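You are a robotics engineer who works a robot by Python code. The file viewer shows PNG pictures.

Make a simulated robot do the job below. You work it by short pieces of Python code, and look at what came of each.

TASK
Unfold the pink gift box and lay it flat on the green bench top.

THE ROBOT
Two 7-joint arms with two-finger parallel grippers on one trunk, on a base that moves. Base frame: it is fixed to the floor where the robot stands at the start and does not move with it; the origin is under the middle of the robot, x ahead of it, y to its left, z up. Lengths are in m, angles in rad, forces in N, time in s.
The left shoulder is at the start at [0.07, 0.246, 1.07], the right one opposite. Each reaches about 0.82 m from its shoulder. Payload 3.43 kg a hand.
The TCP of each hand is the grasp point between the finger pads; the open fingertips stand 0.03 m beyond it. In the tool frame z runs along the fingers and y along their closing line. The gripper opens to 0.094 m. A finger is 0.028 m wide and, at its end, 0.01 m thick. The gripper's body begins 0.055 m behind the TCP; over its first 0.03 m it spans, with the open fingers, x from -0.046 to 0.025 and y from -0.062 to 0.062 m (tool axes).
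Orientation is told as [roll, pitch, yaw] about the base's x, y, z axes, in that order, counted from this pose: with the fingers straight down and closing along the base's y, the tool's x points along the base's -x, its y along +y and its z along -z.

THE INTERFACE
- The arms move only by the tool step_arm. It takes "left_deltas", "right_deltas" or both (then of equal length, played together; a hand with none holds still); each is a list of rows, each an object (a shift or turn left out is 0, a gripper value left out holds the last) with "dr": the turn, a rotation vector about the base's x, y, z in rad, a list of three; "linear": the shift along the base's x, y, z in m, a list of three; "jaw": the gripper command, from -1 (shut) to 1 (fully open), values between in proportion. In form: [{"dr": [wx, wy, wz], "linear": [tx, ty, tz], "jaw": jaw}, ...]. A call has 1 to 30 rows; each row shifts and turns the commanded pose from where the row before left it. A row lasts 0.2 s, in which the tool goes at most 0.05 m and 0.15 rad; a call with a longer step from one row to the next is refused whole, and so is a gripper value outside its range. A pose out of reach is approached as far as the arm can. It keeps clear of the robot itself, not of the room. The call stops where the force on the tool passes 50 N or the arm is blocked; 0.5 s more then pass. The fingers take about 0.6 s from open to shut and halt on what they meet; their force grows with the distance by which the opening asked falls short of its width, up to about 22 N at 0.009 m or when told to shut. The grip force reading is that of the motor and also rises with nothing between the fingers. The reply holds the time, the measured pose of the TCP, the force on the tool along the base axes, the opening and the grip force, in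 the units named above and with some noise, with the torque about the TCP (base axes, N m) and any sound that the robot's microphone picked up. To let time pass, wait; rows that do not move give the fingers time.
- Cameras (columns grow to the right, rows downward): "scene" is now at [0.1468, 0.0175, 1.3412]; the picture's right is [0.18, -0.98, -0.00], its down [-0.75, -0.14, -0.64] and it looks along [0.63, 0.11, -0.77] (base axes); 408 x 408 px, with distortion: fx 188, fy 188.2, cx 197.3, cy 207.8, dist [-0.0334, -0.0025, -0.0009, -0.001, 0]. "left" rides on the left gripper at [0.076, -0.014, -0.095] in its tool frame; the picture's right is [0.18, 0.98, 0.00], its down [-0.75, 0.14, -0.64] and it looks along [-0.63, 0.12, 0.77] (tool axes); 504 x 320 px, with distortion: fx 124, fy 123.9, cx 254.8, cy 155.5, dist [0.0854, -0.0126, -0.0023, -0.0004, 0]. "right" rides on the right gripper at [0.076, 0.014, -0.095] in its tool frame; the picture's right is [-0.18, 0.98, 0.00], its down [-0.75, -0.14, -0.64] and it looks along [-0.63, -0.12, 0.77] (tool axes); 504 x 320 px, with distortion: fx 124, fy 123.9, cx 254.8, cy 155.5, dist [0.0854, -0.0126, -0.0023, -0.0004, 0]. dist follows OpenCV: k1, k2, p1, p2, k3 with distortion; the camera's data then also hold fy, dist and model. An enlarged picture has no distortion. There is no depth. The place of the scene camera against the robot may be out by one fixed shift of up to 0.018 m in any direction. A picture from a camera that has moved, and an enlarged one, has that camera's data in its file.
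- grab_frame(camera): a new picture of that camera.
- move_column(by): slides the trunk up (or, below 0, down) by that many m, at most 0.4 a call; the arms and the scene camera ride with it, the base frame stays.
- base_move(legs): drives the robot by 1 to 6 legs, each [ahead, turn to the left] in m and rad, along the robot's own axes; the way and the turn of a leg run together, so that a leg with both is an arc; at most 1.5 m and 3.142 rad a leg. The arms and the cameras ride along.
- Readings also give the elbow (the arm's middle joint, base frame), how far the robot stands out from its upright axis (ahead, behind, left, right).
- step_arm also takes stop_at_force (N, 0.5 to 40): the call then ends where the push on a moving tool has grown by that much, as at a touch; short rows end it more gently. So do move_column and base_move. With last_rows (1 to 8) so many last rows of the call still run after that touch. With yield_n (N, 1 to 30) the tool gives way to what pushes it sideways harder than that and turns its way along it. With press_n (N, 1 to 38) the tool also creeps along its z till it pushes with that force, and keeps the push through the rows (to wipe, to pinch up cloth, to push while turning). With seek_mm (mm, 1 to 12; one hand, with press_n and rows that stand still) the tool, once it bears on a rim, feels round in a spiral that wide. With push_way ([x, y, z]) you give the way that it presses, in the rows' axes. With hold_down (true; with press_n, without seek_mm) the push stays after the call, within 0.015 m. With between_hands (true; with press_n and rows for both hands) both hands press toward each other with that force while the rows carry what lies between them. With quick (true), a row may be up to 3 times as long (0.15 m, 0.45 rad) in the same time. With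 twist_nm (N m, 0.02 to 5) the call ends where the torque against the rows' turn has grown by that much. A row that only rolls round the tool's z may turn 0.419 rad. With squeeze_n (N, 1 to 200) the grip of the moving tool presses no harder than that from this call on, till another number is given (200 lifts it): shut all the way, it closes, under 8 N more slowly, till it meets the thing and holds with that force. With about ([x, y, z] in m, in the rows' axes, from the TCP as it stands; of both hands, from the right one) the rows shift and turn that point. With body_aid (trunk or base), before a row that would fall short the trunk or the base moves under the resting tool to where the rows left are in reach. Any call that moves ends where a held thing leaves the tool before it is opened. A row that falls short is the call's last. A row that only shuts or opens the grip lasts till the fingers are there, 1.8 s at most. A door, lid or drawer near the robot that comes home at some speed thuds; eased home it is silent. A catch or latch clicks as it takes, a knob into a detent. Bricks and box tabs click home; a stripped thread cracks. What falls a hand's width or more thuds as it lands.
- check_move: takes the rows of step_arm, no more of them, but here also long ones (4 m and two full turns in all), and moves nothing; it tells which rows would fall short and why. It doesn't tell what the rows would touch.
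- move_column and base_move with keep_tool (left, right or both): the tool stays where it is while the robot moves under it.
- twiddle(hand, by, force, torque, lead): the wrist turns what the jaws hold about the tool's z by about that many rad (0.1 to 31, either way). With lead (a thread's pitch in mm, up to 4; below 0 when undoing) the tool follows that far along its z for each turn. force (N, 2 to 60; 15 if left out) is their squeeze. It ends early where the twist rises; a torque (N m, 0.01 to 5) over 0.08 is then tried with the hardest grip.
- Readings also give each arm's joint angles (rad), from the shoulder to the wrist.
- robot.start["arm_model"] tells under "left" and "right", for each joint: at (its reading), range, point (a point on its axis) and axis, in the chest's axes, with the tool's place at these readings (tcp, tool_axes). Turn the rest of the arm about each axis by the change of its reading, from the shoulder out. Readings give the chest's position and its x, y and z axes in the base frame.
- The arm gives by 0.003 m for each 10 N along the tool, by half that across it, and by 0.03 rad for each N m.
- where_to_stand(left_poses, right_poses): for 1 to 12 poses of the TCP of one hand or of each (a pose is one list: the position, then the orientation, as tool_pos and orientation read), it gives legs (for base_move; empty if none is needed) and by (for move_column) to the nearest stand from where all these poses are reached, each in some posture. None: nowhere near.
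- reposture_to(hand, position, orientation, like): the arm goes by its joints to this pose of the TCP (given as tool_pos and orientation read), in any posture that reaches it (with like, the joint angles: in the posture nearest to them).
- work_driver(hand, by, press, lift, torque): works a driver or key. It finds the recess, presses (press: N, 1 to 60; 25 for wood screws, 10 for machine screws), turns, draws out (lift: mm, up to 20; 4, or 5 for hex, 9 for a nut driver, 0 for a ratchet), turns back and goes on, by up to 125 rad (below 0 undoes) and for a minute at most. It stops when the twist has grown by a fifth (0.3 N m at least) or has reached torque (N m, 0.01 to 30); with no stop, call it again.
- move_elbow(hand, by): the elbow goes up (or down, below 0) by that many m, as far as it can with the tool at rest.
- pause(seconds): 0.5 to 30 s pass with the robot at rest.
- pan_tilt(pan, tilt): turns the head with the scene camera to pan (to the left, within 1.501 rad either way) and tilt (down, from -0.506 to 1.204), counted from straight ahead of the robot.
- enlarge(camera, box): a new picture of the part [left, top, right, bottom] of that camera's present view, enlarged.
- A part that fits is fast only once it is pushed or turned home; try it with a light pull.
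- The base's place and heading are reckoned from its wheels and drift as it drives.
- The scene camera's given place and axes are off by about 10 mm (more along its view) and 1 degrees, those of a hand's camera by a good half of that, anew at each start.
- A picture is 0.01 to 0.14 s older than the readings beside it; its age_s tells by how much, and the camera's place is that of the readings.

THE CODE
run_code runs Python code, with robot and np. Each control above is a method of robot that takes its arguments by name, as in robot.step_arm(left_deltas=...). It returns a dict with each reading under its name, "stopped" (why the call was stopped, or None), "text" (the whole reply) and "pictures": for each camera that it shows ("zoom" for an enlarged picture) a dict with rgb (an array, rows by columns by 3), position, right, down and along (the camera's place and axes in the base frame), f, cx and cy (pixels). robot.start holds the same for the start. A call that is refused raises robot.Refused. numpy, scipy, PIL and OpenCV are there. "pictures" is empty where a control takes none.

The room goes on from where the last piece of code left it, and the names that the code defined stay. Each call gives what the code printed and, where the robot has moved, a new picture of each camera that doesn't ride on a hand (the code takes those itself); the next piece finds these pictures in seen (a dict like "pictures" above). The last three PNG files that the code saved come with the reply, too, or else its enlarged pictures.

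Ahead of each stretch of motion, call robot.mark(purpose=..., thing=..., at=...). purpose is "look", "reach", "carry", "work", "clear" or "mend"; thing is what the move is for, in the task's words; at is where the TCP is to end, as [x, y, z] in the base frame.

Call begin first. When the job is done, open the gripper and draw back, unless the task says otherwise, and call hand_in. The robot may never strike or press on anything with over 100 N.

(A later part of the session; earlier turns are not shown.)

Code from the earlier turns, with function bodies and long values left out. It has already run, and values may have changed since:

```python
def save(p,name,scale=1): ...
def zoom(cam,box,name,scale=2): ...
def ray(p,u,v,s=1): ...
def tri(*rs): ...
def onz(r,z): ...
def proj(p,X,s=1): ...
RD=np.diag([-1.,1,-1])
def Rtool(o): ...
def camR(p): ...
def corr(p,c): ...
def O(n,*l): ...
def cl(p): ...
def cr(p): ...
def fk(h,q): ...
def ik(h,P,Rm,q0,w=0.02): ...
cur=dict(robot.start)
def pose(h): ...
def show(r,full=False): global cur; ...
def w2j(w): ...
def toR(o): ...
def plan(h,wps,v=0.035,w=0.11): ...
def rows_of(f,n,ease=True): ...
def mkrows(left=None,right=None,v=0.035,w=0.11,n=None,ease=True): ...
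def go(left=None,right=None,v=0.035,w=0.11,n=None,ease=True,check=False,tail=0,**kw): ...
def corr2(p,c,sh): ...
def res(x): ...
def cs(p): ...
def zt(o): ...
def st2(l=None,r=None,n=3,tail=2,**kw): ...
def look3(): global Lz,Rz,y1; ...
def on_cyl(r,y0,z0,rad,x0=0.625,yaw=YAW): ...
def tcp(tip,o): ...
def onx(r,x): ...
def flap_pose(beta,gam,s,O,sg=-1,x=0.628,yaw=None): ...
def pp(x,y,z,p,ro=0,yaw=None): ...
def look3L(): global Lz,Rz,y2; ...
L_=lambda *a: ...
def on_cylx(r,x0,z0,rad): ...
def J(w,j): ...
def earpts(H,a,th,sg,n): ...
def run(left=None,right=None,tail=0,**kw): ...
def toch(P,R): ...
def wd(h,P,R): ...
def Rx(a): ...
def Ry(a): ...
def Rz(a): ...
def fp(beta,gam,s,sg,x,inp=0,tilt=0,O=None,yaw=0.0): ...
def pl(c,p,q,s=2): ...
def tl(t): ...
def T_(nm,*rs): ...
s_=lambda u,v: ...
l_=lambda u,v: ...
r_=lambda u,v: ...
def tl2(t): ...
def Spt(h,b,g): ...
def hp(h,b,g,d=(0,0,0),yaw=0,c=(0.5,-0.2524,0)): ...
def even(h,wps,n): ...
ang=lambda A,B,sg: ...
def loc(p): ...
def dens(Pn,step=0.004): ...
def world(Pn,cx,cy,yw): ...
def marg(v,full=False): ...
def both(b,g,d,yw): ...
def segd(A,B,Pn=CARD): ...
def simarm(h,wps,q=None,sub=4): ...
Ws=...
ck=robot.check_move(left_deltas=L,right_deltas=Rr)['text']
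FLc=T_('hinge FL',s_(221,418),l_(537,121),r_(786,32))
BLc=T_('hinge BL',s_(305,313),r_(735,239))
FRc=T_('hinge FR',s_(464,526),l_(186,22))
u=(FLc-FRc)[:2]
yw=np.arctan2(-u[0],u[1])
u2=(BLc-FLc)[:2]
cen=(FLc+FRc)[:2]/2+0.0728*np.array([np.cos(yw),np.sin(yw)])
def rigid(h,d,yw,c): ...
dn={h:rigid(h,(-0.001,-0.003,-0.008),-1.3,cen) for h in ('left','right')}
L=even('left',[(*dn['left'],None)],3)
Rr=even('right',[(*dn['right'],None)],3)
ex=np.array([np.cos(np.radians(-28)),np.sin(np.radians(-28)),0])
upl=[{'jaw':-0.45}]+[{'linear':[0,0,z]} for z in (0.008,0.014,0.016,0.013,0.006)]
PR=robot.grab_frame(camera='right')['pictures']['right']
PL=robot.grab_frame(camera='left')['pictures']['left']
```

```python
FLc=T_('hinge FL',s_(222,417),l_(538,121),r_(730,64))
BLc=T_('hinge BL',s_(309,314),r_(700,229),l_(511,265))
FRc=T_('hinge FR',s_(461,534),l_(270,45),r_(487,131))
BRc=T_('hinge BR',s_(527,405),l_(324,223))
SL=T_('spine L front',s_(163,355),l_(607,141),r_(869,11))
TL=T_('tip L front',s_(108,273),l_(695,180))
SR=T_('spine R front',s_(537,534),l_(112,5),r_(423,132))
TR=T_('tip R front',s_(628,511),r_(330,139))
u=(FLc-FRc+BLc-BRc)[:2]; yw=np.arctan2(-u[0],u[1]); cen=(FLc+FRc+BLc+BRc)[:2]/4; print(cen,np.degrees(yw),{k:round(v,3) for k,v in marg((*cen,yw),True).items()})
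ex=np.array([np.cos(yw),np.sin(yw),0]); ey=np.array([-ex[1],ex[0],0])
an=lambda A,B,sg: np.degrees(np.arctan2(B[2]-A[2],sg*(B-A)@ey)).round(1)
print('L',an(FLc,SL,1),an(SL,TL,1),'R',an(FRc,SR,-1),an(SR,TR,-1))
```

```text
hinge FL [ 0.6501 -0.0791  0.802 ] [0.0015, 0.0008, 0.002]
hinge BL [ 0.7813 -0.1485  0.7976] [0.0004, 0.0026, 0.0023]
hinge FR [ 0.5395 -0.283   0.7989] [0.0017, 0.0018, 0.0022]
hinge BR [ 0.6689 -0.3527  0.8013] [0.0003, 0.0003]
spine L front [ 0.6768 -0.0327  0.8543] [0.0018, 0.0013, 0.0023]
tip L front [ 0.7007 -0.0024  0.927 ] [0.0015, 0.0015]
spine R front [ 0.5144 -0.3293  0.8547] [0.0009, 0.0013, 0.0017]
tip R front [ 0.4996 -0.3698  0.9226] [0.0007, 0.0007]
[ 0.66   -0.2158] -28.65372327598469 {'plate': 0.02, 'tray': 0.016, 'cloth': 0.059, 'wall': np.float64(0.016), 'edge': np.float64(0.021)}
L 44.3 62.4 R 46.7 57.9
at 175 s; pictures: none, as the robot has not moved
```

```python
C3=np.array([cen[0],cen[1],0.0]); YD=np.degrees(yw)
def lp(sg,u,r,h,lean=0,inp=0,j=None):
    """fingertip centre at local x=u, r outside the hinge, h above the bench; lean>0 tilts the hand top inward"""
    R=Rz(YD)@Rx(sg*lean)@Ry(inp)@RD
    tip=C3+u*ex+sg*(0.116+r)*ey+np.array([0,0,0.7995+h])
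    return (tip-0.03*R[:,2],R,j)
la=[lp(1,0.0,0.028,0.125,2,0,-1),lp(1,0.008,0.052,0.085,7,0)]
lb=[lp(1,0.01,0.074,0.056,14,0),lp(1,0.01,0.092,0.028,21,0),lp(1,0.01,0.103,0.0075,25,0)]
ra=[lp(-1,0.018,0.028,0.125,0,10,-1),lp(-1,0.012,0.052,0.085,0,6)]
rb=[lp(-1,0.01,0.074,0.056,0,3),lp(-1,0.01,0.092,0.026,0,1),lp(-1,0.01,0.100,0.004,0,0)]
simarm('left',la+lb)
go(left=la+lb,right=ra+rb,n=20,check=True)
print(rb[-1][0],lb[-1][0])
```

```text
[ 0.728 -0.09   0.954] err 0.0 elbow [0.462 0.099 1.216] wrist [ 0.725 -0.096  1.144] forearm-card 0.119 hand-card 0.147
[ 0.746 -0.075  0.914] err 0.0 elbow [0.473 0.091 1.201] wrist [ 0.735 -0.096  1.103] forearm-card 0.092 hand-card 0.151
[ 0.756 -0.06   0.885] err 0.0 elbow [0.48  0.08  1.194] wrist [ 0.734 -0.101  1.069] forearm-card 0.079 hand-card 0.155
[ 0.763 -0.048  0.856] err 0.0 elbow [0.487 0.066 1.186] wrist [ 0.731 -0.107  1.033] forearm-card 0.072 hand-card 0.163
[ 0.768 -0.04   0.834] err 0.0 elbow [0.492 0.056 1.177] wrist [ 0.729 -0.11   1.006] forearm-card 0.069 hand-card 0.172
every row is in reach
[ 0.5652 -0.4102  0.8335] [ 0.7677 -0.0396  0.8342]
at 175 s; pictures: scene
```

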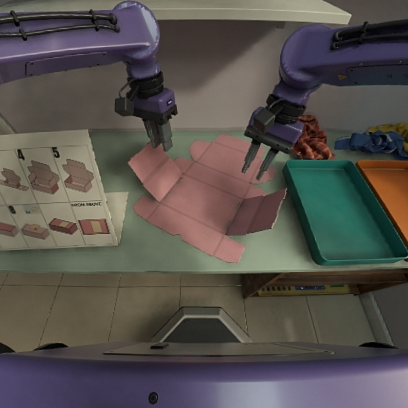

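```python
for u,ln,ip in ((0.035,35,0),(0.035,35,-12),(0.035,40,-15),(0.01,35,-15)):
    la=[lp(1,0.0,0.028,0.125,4,0,-1),lp(1,u*0.6,0.052,0.085,ln*0.35,ip*0.3)]
    lb=[lp(1,u,0.074,0.056,ln*0.65,ip*0.6),lp(1,u,0.092,0.028,ln*0.87,ip*0.85),lp(1,u,0.103,0.010,ln,ip)]
    print(u,ln,ip); simarm('left',la+lb)
```

```text
0.035 35 0
[ 0.728 -0.091  0.954] err 0.0 elbow [0.461 0.095 1.22 ] wrist [ 0.722 -0.103  1.144] forearm-card 0.123 hand-card 0.149
[ 0.756 -0.084  0.914] err 0.0 elbow [0.478 0.069 1.202] wrist [ 0.736 -0.119  1.099] forearm-card 0.105 hand-card 0.169
[ 0.776 -0.076  0.883] err 0.0 elbow [0.489 0.039 1.188] wrist [ 0.741 -0.141  1.058] forearm-card 0.102 hand-card 0.191
[ 0.783 -0.063  0.853] err 0.0 elbow [0.495 0.022 1.176] wrist [ 0.737 -0.148  1.017] forearm-card 0.1 hand-card 0.203
[ 0.787 -0.056  0.834] err 0.0 elbow [0.499 0.011 1.165] wrist [ 0.735 -0.151  0.99 ] forearm-card 0.101 hand-card 0.211
0.035 35 -12
[ 0.728 -0.091  0.954] err 0.0 elbow [0.461 0.095 1.22 ] wrist [ 0.722 -0.103  1.144] forearm-card 0.123 hand-card 0.149
[ 0.754 -0.083  0.914] err 0.0 elbow [0.472 0.081 1.208] wrist [ 0.724 -0.113  1.099] forearm-card 0.102 hand-card 0.16
[ 0.773 -0.074  0.883] err 0.0 elbow [0.479 0.06  1.203] wrist [ 0.717 -0.127  1.057] forearm-card 0.097 hand-card 0.17
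[ 0.779 -0.061  0.853] err 0.0 elbow [0.483 0.047 1.198] wrist [ 0.704 -0.128  1.014] forearm-card 0.092 hand-card 0.173
[ 0.782 -0.052  0.834] err 0.0 elbow [0.487 0.037 1.192] wrist [ 0.696 -0.127  0.986] forearm-card 0.092 hand-card 0.175
0.035 40 -15
[ 0.728 -0.091  0.954] err 0.0 elbow [0.461 0.095 1.22 ] wrist [ 0.722 -0.103  1.144] forearm-card 0.123 hand-card 0.149
[ 0.753 -0.084  0.914] err 0.0 elbow [0.471 0.079 1.211] wrist [ 0.718 -0.117  1.097] forearm-card 0.105 hand-card 0.16
[ 0.771 -0.075  0.882] err 0.0 elbow [0.477 0.055 1.209] wrist [ 0.706 -0.133  1.051] forearm-card 0.103 hand-card 0.172
[ 0.777 -0.062  0.852] err 0.0 elbow [0.481 0.038 1.204] wrist [ 0.689 -0.134  1.004] forearm-card 0.102 hand-card 0.175
[ 0.78  -0.053  0.832] err 0.0 elbow [0.486 0.025 1.196] wrist [ 0.68  -0.133  0.972] forearm-card 0.102 hand-card 0.176
0.01 35 -15
[ 0.728 -0.091  0.954] err 0.0 elbow [0.461 0.095 1.22 ] wrist [ 0.722 -0.103  1.144] forearm-card 0.123 hand-card 0.149
[ 0.741 -0.076  0.914] err 0.0 elbow [0.464 0.095 1.215] wrist [ 0.708 -0.104  1.099] forearm-card 0.1 hand-card 0.144
[ 0.75  -0.062  0.883] err 0.0 elbow [0.467 0.081 1.217] wrist [ 0.689 -0.111  1.056] forearm-card 0.092 hand-card 0.146
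[ 0.756 -0.048  0.853] err 0.0 elbow [0.472 0.068 1.213] wrist [ 0.674 -0.11   1.012] forearm-card 0.088 hand-card 0.146
[ 0.759 -0.039  0.833] err 0.0 elbow [0.477 0.057 1.207] wrist [ 0.665 -0.108  0.984] forearm-card 0.086 hand-card 0.146
at 175 s; pictures: none, as the robot has not moved
```

```python
u,ln=0.035,33
la=[lp(1,0.0,0.028,0.125,4,0,-1),lp(1,0.025,0.050,0.085,ln*0.35,0)]
lb=[lp(1,u,0.073,0.057,ln*0.65,0),lp(1,u,0.091,0.029,ln*0.87,0),lp(1,u,0.101,0.008,ln,0)]
ra=[lp(-1,0.024,0.028,0.125,0,10,-1),lp(-1,0.025,0.050,0.085,0,6)]
rb=[lp(-1,0.025,0.073,0.056,0,3),lp(-1,0.025,0.091,0.026,0,1),lp(-1,0.025,0.099,0.003,0,0)]
def evenj(h,wps,n,j0,j1,nj=4):
    rows=even(h,wps,n)
    for i in range(nj): rows[i]['jaw']=float(j0+(j1-j0)*(i+1)/nj)
    return rows
L=evenj('left',la+lb,20,-0.45,-1); Rr=evenj('right',ra+rb,20,-0.45,-1)
ck=robot.check_move(left_deltas=L,right_deltas=Rr)['text']; print(ck)
if ck.startswith('every'):
    robot.mark(purpose="work",thing="side flaps of the pink gift box",at=[float(x) for x in rb[-1][0]])
    r=run(L,Rr,tail=2)
    print(cur['left_elbow'],cur['right_elbow'])
    PR=robot.grab_frame(camera='right')['pictures']['right']; save(PR,'r.png',2)
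    PL=robot.grab_frame(camera='left')['pictures']['left']; save(PL,'l.png',2)
    Z=zoom('scene',[100,90,320,310],'z.png',2)
```

```text
every row is in reach
t 179.3 stopped None
  left [0.7853, -0.0543, 0.8328] [0.571, 0.001, -0.501] F [-0.6, 0.1, 0.1] T [0.0, -0.01, -0.01] w 0.0 16.1
  right [0.5763, -0.4179, 0.8329] [0.0, -0.003, -0.492] F [0.1, 1.0, 1.1] T [0.01, -0.01, 0.0] w 0.0 17.7
  | left joints allow a turn about the tool's z of: [4.014, -2.443]
  | right joints allow a turn about the tool's z of: [2.443, -5.061]
[0.4981, 0.0198, 1.1655] [0.4087, -0.5628, 1.2765]
at 179 s; pictures: scene, r.png, l.png, z.png
```

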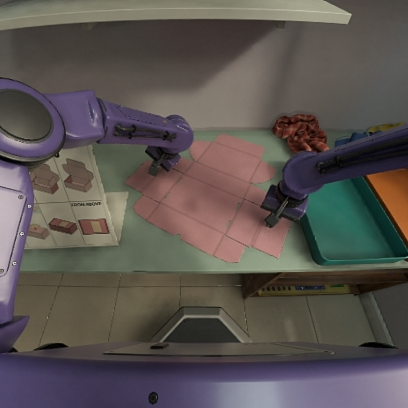

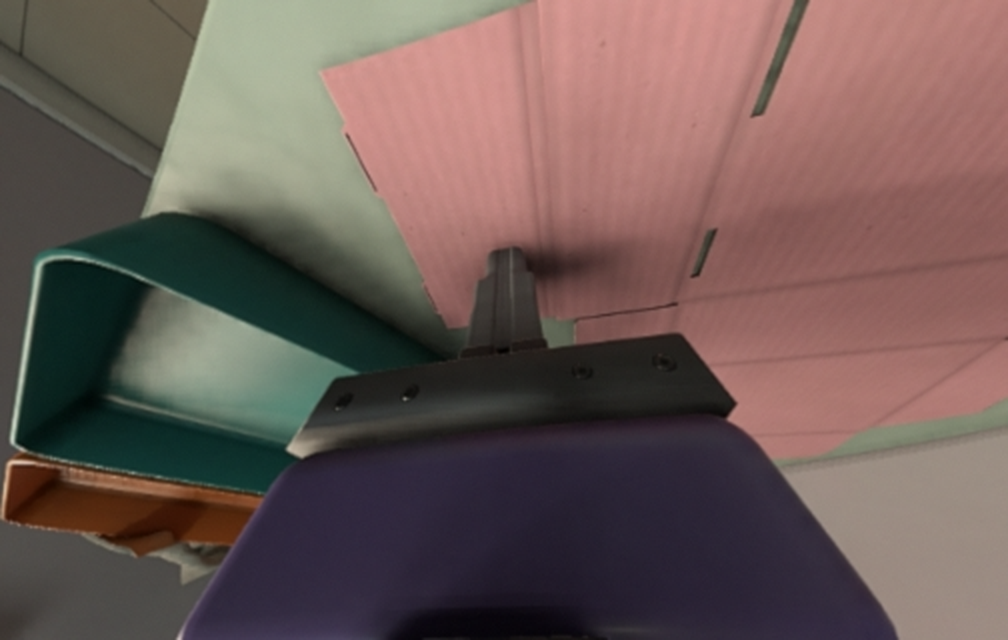

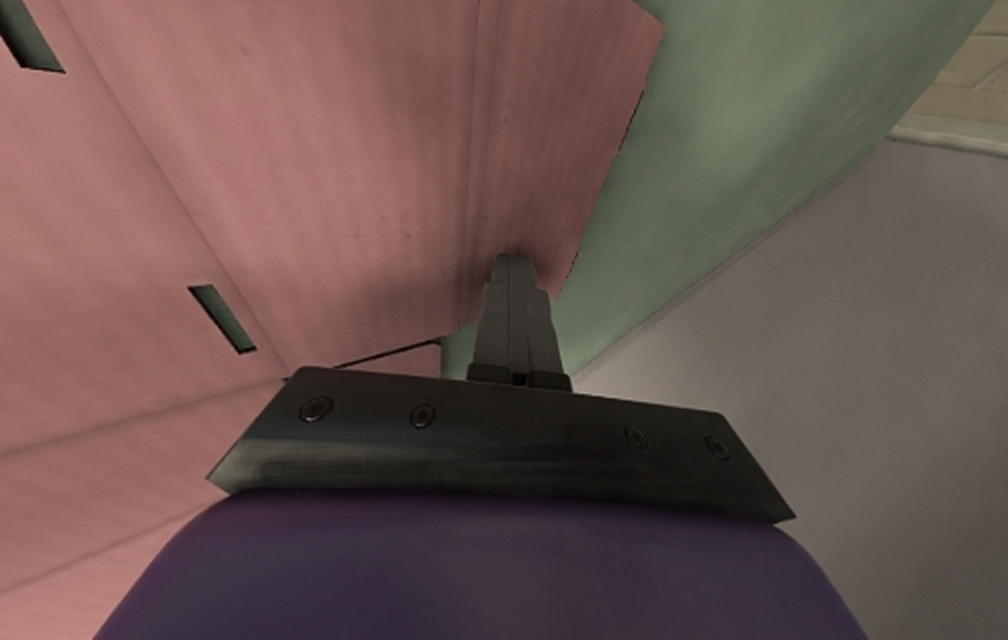

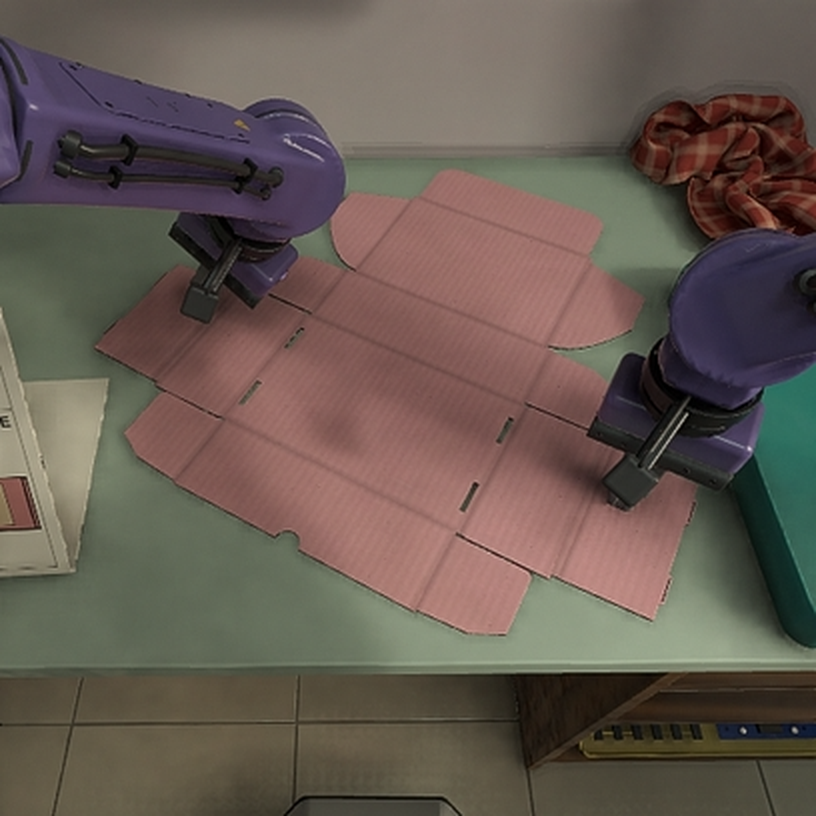

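```python
for i in range(5):
    r=robot.pause(seconds=4); print(r['time'],r['left_ft_force'],r['right_ft_force'],r['left_tool_pos'],r['right_tool_pos'])
cur.update({k:v for k,v in r.items() if k!='pictures'})
```

```text
183.3 [0.2, 0.1, 0.3] [-0.3, -0.6, 0.5] [0.7854, -0.0542, 0.833] [0.5762, -0.4178, 0.8329]
187.3 [0.4, 0.5, 1.0] [0.5, 0.7, 0.1] [0.7854, -0.0542, 0.8329] [0.5762, -0.4178, 0.8329]
191.3 [-0.1, 0.3, 0.2] [0.5, 0.8, -0.2] [0.7854, -0.0542, 0.8329] [0.5763, -0.4178, 0.8329]
195.3 [0.4, 0.2, -0.3] [-0.3, 0.3, -0.3] [0.7854, -0.0542, 0.8329] [0.5763, -0.4178, 0.8329]
199.3 [-0.2, 0.1, 0.3] [-0.1, 0.2, 0.9] [0.7854, -0.0542, 0.8329] [0.5763, -0.4178, 0.8329]
at 199 s; pictures: scene
```

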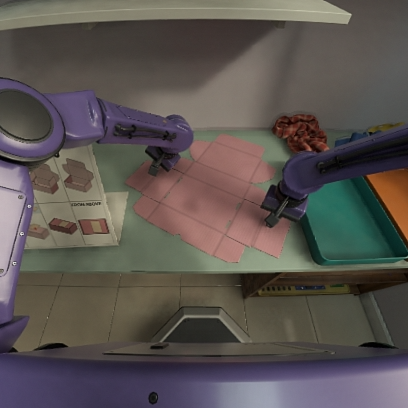

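```python
r=st2(l=(0,0,-0.003),r=(0,0,-0.003),n=2,tail=4)
zs=(0.003,0.004,0.005,0.006,0.007,0.008,0.009,0.010,0.008,0.005)
upL=[{'linear':[float(a) for a in (np.array([0,0,z])-0.25*z*ey)]} for z in zs]; upR=[{'linear':[float(a) for a in (np.array([0,0,z])+0.1*z*ey)]} for z in zs]
robot.mark(purpose="clear",thing="pink gift box",at=[0.58,-0.41,0.895])
r=run(upL,upR,tail=2)
PR=robot.grab_frame(camera='right')['pictures']['right']; save(PR,'r.png',2)
PL=robot.grab_frame(camera='left')['pictures']['left']; save(PL,'l.png',2)
Z=zoom('scene',[100,90,320,310],'z.png',2)
```

```text
t 200.6 stopped None
  left [0.7861, -0.0543, 0.8325] [0.572, 0.001, -0.5] F [-3.2, 0.8, 4.9] T [0.06, 0.08, 0.02] w 0.0 15.4
  right [0.5762, -0.4177, 0.8326] [0.0, -0.005, -0.492] F [1.6, -3.0, 8.1] T [-0.04, 0.09, 0.03] w 0.0 16.9
  | left joints allow a turn about the tool's z of: [4.014, -2.443]
  | right joints allow a turn about the tool's z of: [2.443, -5.061]
t 203.4 stopped None
  left [0.779, -0.0693, 0.896] [0.571, 0.001, -0.501] F [-0.4, -0.8, 0.4] T [0.02, 0.01, 0.01] w 0.0 15.2
  right [0.5807, -0.4116, 0.8961] [0.0, -0.003, -0.492] F [0.2, 0.6, -0.6] T [-0.02, 0.0, 0.01] w 0.0 17.1
  | left joints allow a turn about the tool's z of: [4.189, -2.443]
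  | right joints allow a turn about the tool's z of: [2.443, -5.236]
at 203 s; pictures: scene, r.png, l.png, z.png
```

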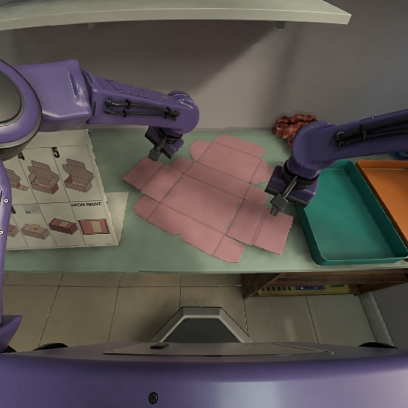

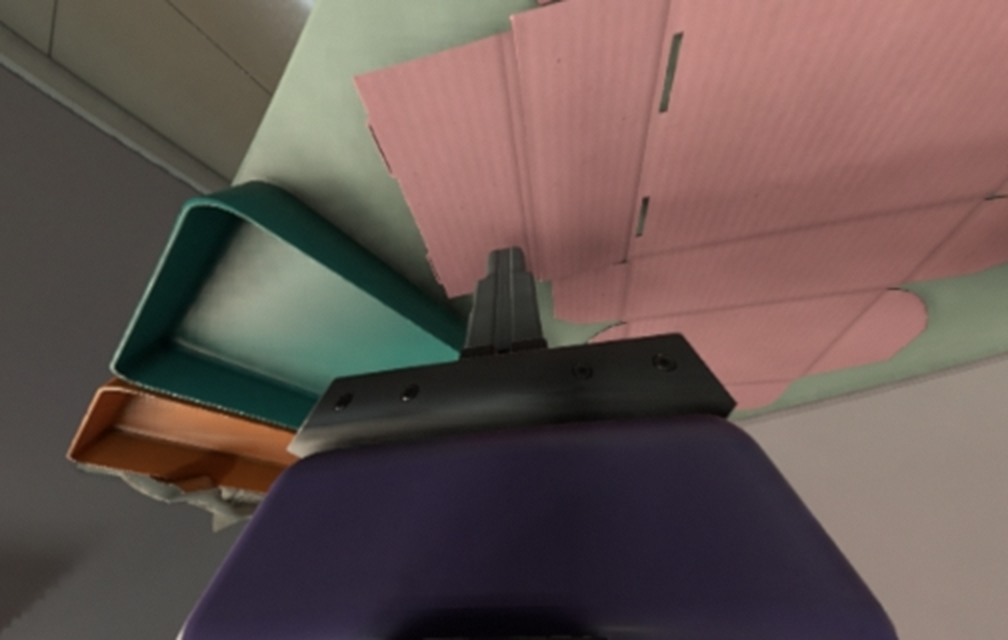

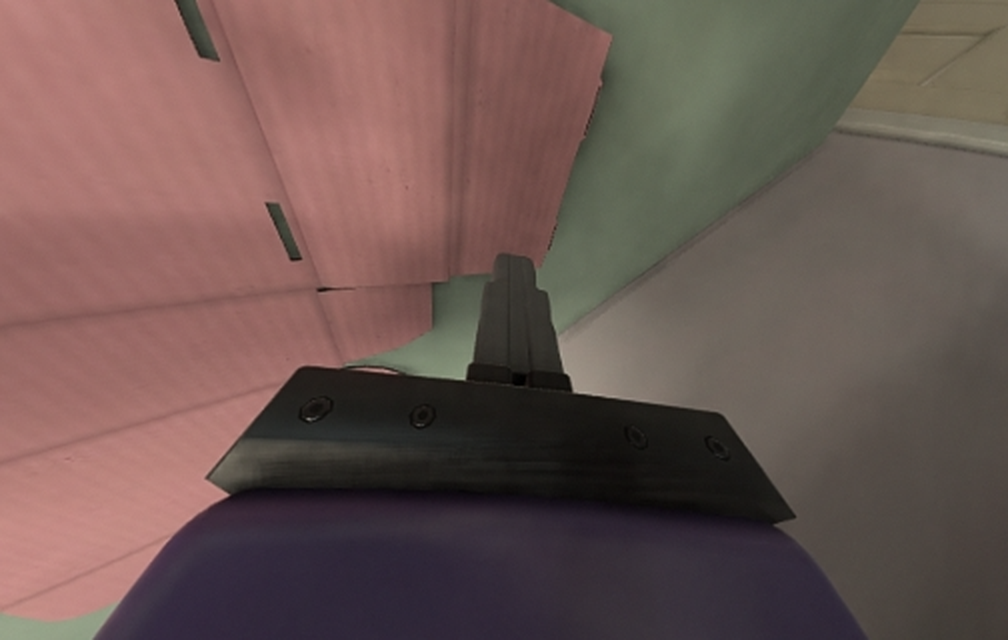

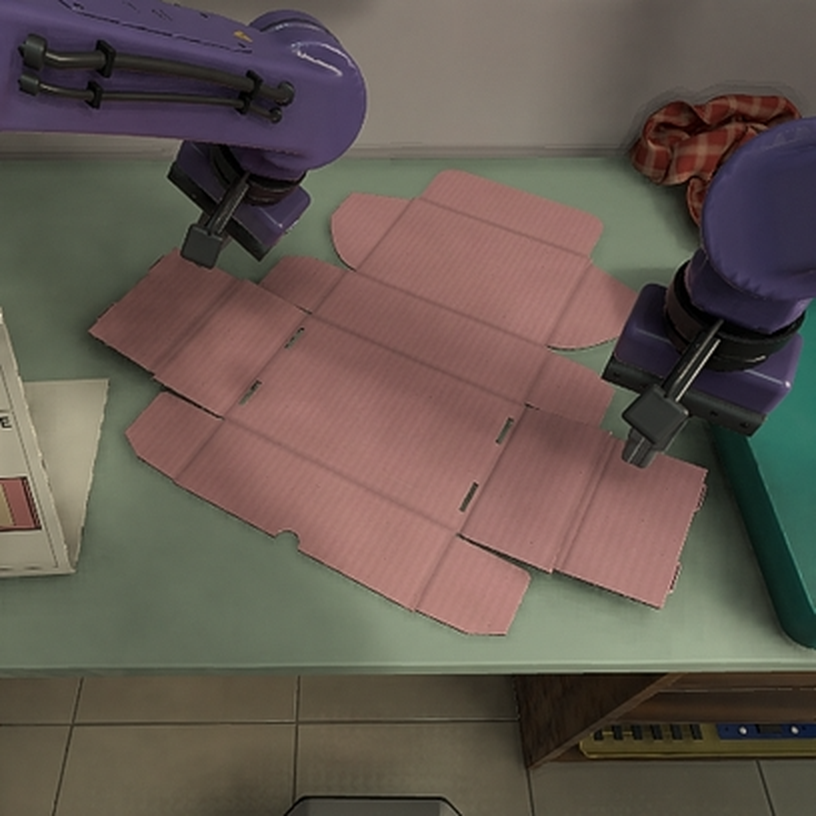

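```python
TL=T_('tip L front',s_(89,330),l_(612,37))
TLb=T_('tip L back',s_(177,247),l_(540,268))
SLb=T_('spine L back',s_(243,280),l_(447,281))
HLb=T_('hinge L back',s_(309,314),l_(317,289),r_(984,197))
TR=T_('tip R front',s_(660,607),r_(355,78))
TRb=T_('tip R back',s_(707,469),r_(449,298))
SR=T_('spine R front',s_(552,572),r_(510,16))
HRb=T_('hinge R back',s_(527,405),r_(626,262))
T_('ear BL',s_(297,257),l_(432,330))
T_('ear BR',s_(613,392),r_(555,320))
T_('lid flap L',s_(347,195),r_(892,358))
T_('wall top L',s_(355,270),r_(890,289))
T_('wall top R',s_(550,347),r_(625,323))
# compare with the held-flat picture: height from the shift along the scene rays
def hgt(uv_flat,uv_now):
    X=onz(s_(*uv_flat),0.8015); o,d=s_(*uv_now); t=np.linspace(0.3,1.1,8001); Pn=o+t[:,None]*d
    e=np.abs((Pn-X)@ex); k=np.argmin(np.hypot(e,(Pn-X)@ey)); return Pn[k].round(4)
print(hgt((96,347),(89,330)),hgt((653,619),(660,607)))
```

```text
tip L front [0.7318 0.0523 0.8272] [0.0009, 0.0009]
tip L back [ 0.8283 -0.0184  0.8425] [0.0007, 0.0007]
spine L back [ 0.8131 -0.082   0.8145] [0.0014, 0.0014]
hinge L back [ 0.7801 -0.1495  0.7981] [0.001, 0.0009, 0.0011]
tip R front [ 0.4721 -0.4182  0.8275] [0.0007, 0.0007]
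tip R back [ 0.5821 -0.477   0.8364] [0.0005, 0.0005]
spine R front [ 0.5021 -0.3485  0.8154] [0.0007, 0.0007]
hinge R back [ 0.6715 -0.3537  0.7968] [0.0001, 0.0001]
ear BL [ 0.9022 -0.1265  0.7662] [0.0018, 0.0018]
ear BR [ 0.6928 -0.4392  0.7926] [0.0023, 0.0023]
lid flap L [ 0.9694 -0.1837  0.7992] [0.0019, 0.0019]
wall top L [ 0.8408 -0.1938  0.8013] [0.0003, 0.0003]
wall top R [ 0.7379 -0.3832  0.8011] [0.0002, 0.0002]
[0.733  0.0527 0.8249] [ 0.4742 -0.4202  0.8216]
at 203 s; pictures: none, as the robot has not moved
```

```python
lw=[(np.array([0.70,-0.095,0.965]),Rz(-18)@Rx(20)@RD,0.2),(np.array([0.57,-0.10,1.02]),Rz(-5)@Rx(5)@RD,1.0)]
rw=[(np.array([0.565,-0.415,0.965]),Rz(-18)@RD,0.2),(np.array([0.53,-0.43,1.02]),Rz(-5)@RD,1.0)]
simarm('left',lw); print(wd('right',*rw[-1][:2]),wd('left',*lw[-1][:2]))
rows=mkrows(lw,rw,n=9)
ck=robot.check_move(**rows)['text']; print(ck)
if ck.startswith('every'):
    robot.mark(purpose="clear",thing="pink gift box",at=[0.53,-0.43,1.02])
    r=run(rows['left_deltas'],rows['right_deltas'],tail=1)
    r=robot.pause(seconds=3)
    PR=robot.grab_frame(camera='right')['pictures']['right']; save(PR,'r.png',2)
    PL=robot.grab_frame(camera='left')['pictures']['left']; save(PL,'l.png',2)
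    Z=zoom('scene',[100,90,320,310],'z.png',2)
```

```text
[ 0.7   -0.095  0.965] err 0.0 elbow [0.442 0.051 1.258] wrist [ 0.68  -0.157  1.144] forearm-card 0.17 hand-card 0.154
[ 0.57 -0.1   1.02] err 0.0 elbow [0.356 0.125 1.305] wrist [ 0.568 -0.116  1.209] forearm-card 0.217 hand-card 0.133
0.3350232644630257 0.3964362724129128
every row is in reach
t 206.0 stopped None
  left [0.5687, -0.1001, 1.0174] [0.09, -0.003, -0.09] F [-0.6, 0.4, 0.4] T [-0.03, -0.02, 0.02] w 0.0938 0.0
  right [0.5311, -0.4295, 1.0185] [0.006, 0.001, -0.087] F [0.0, -0.4, -0.1] T [0.03, 0.03, 0.0] w 0.0939 0.1
  | left joints allow a turn about the tool's z of: [5.411, -2.094]
  | right joints allow a turn about the tool's z of: [1.571, -5.585]
at 209 s; pictures: scene, r.png, l.png, z.png
```

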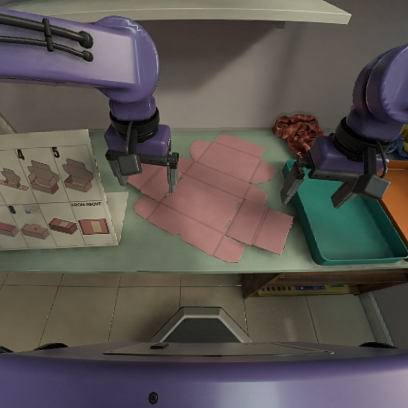

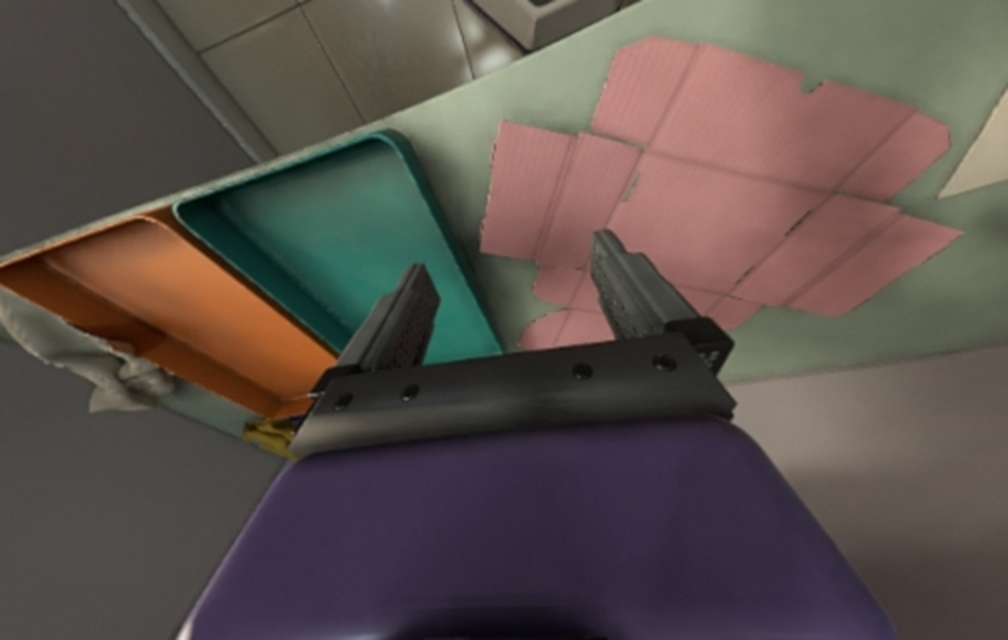

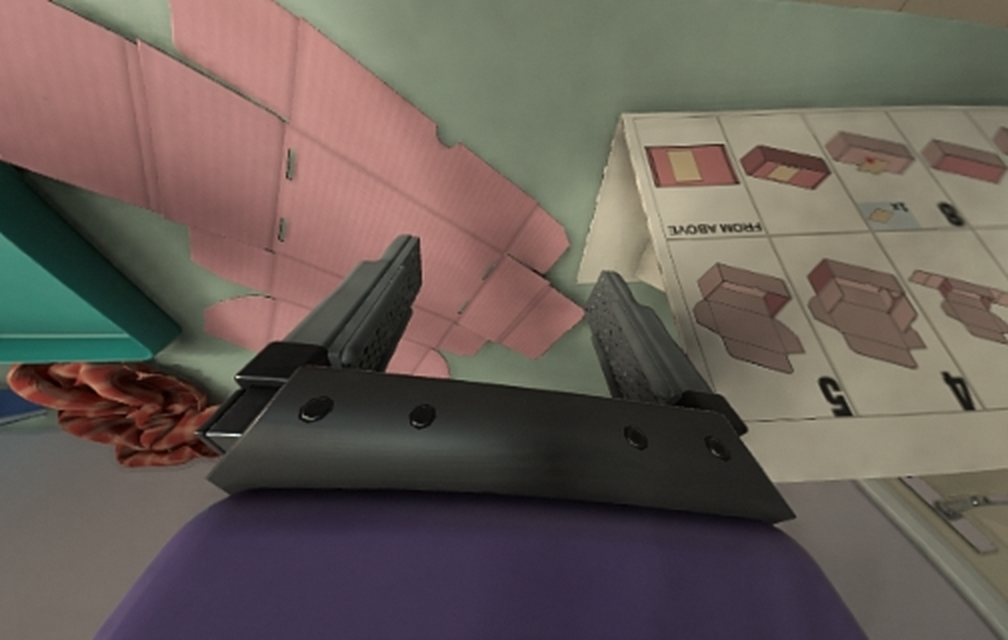

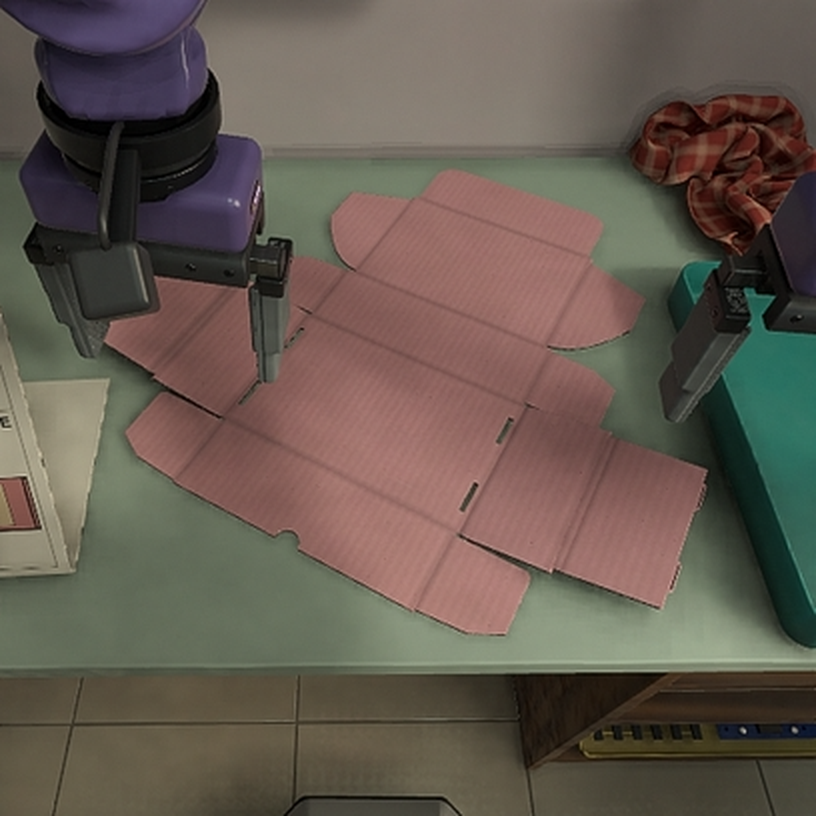

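```python
T_('L flap front tip',r_(963,232),l_(586,313))
T_('L flap back tip',r_(836,316),l_(537,359))
T_('R flap front tip',s_(660,607),r_(503,120))
T_('R flap back tip',s_(707,469),r_(481,251))
T_('front ear L',s_(125,434),r_(948,124),l_(563,224))
T_('front ear R',s_(529,572),r_(591,129),l_(175,51))
T_('front wall L',s_(176,483),r_(917,110),l_(538,203))
T_('back ear R',s_(613,393),r_(534,293),l_(192,259))
T_('back ear L',r_(741,327),l_(478,353))
T_('lid flap R',s_(634,328),l_(206,318))
print(onz(s_(109,379),0.801),onz(s_(76,573),0.801))
```

```text
L flap front tip [0.7326 0.0523 0.8249] [0.0018, 0.0018]
L flap back tip [ 0.8562 -0.0024  0.8166] [0.0017, 0.0017]
R flap front tip [ 0.4733 -0.4184  0.825 ] [0.0003, 0.0003]
R flap back tip [ 0.5874 -0.4821  0.8267] [0.0002, 0.0002]
front ear L [ 0.6135 -0.007   0.8065] [0.0147, 0.0077, 0.0073]
front ear R [ 0.5075 -0.335   0.8016] [0.0011, 0.0011, 0.0006]
front wall L [ 0.5861 -0.046   0.8001] [0.0017, 0.0012, 0.0006]
back ear R [ 0.6847 -0.4326  0.8032] [0.0026, 0.0027, 0.0001]
back ear L [ 0.8603 -0.1121  0.8013] [0.0006, 0.0006]
lid flap R [ 0.7713 -0.4711  0.8003] [0.0055, 0.0055]
[0.6939 0.033  0.801 ] [0.5031 0.0173 0.801 ]
at 209 s; pictures: none, as the robot has not moved
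```

Request:
hand_in()

```text
Handed in.
```

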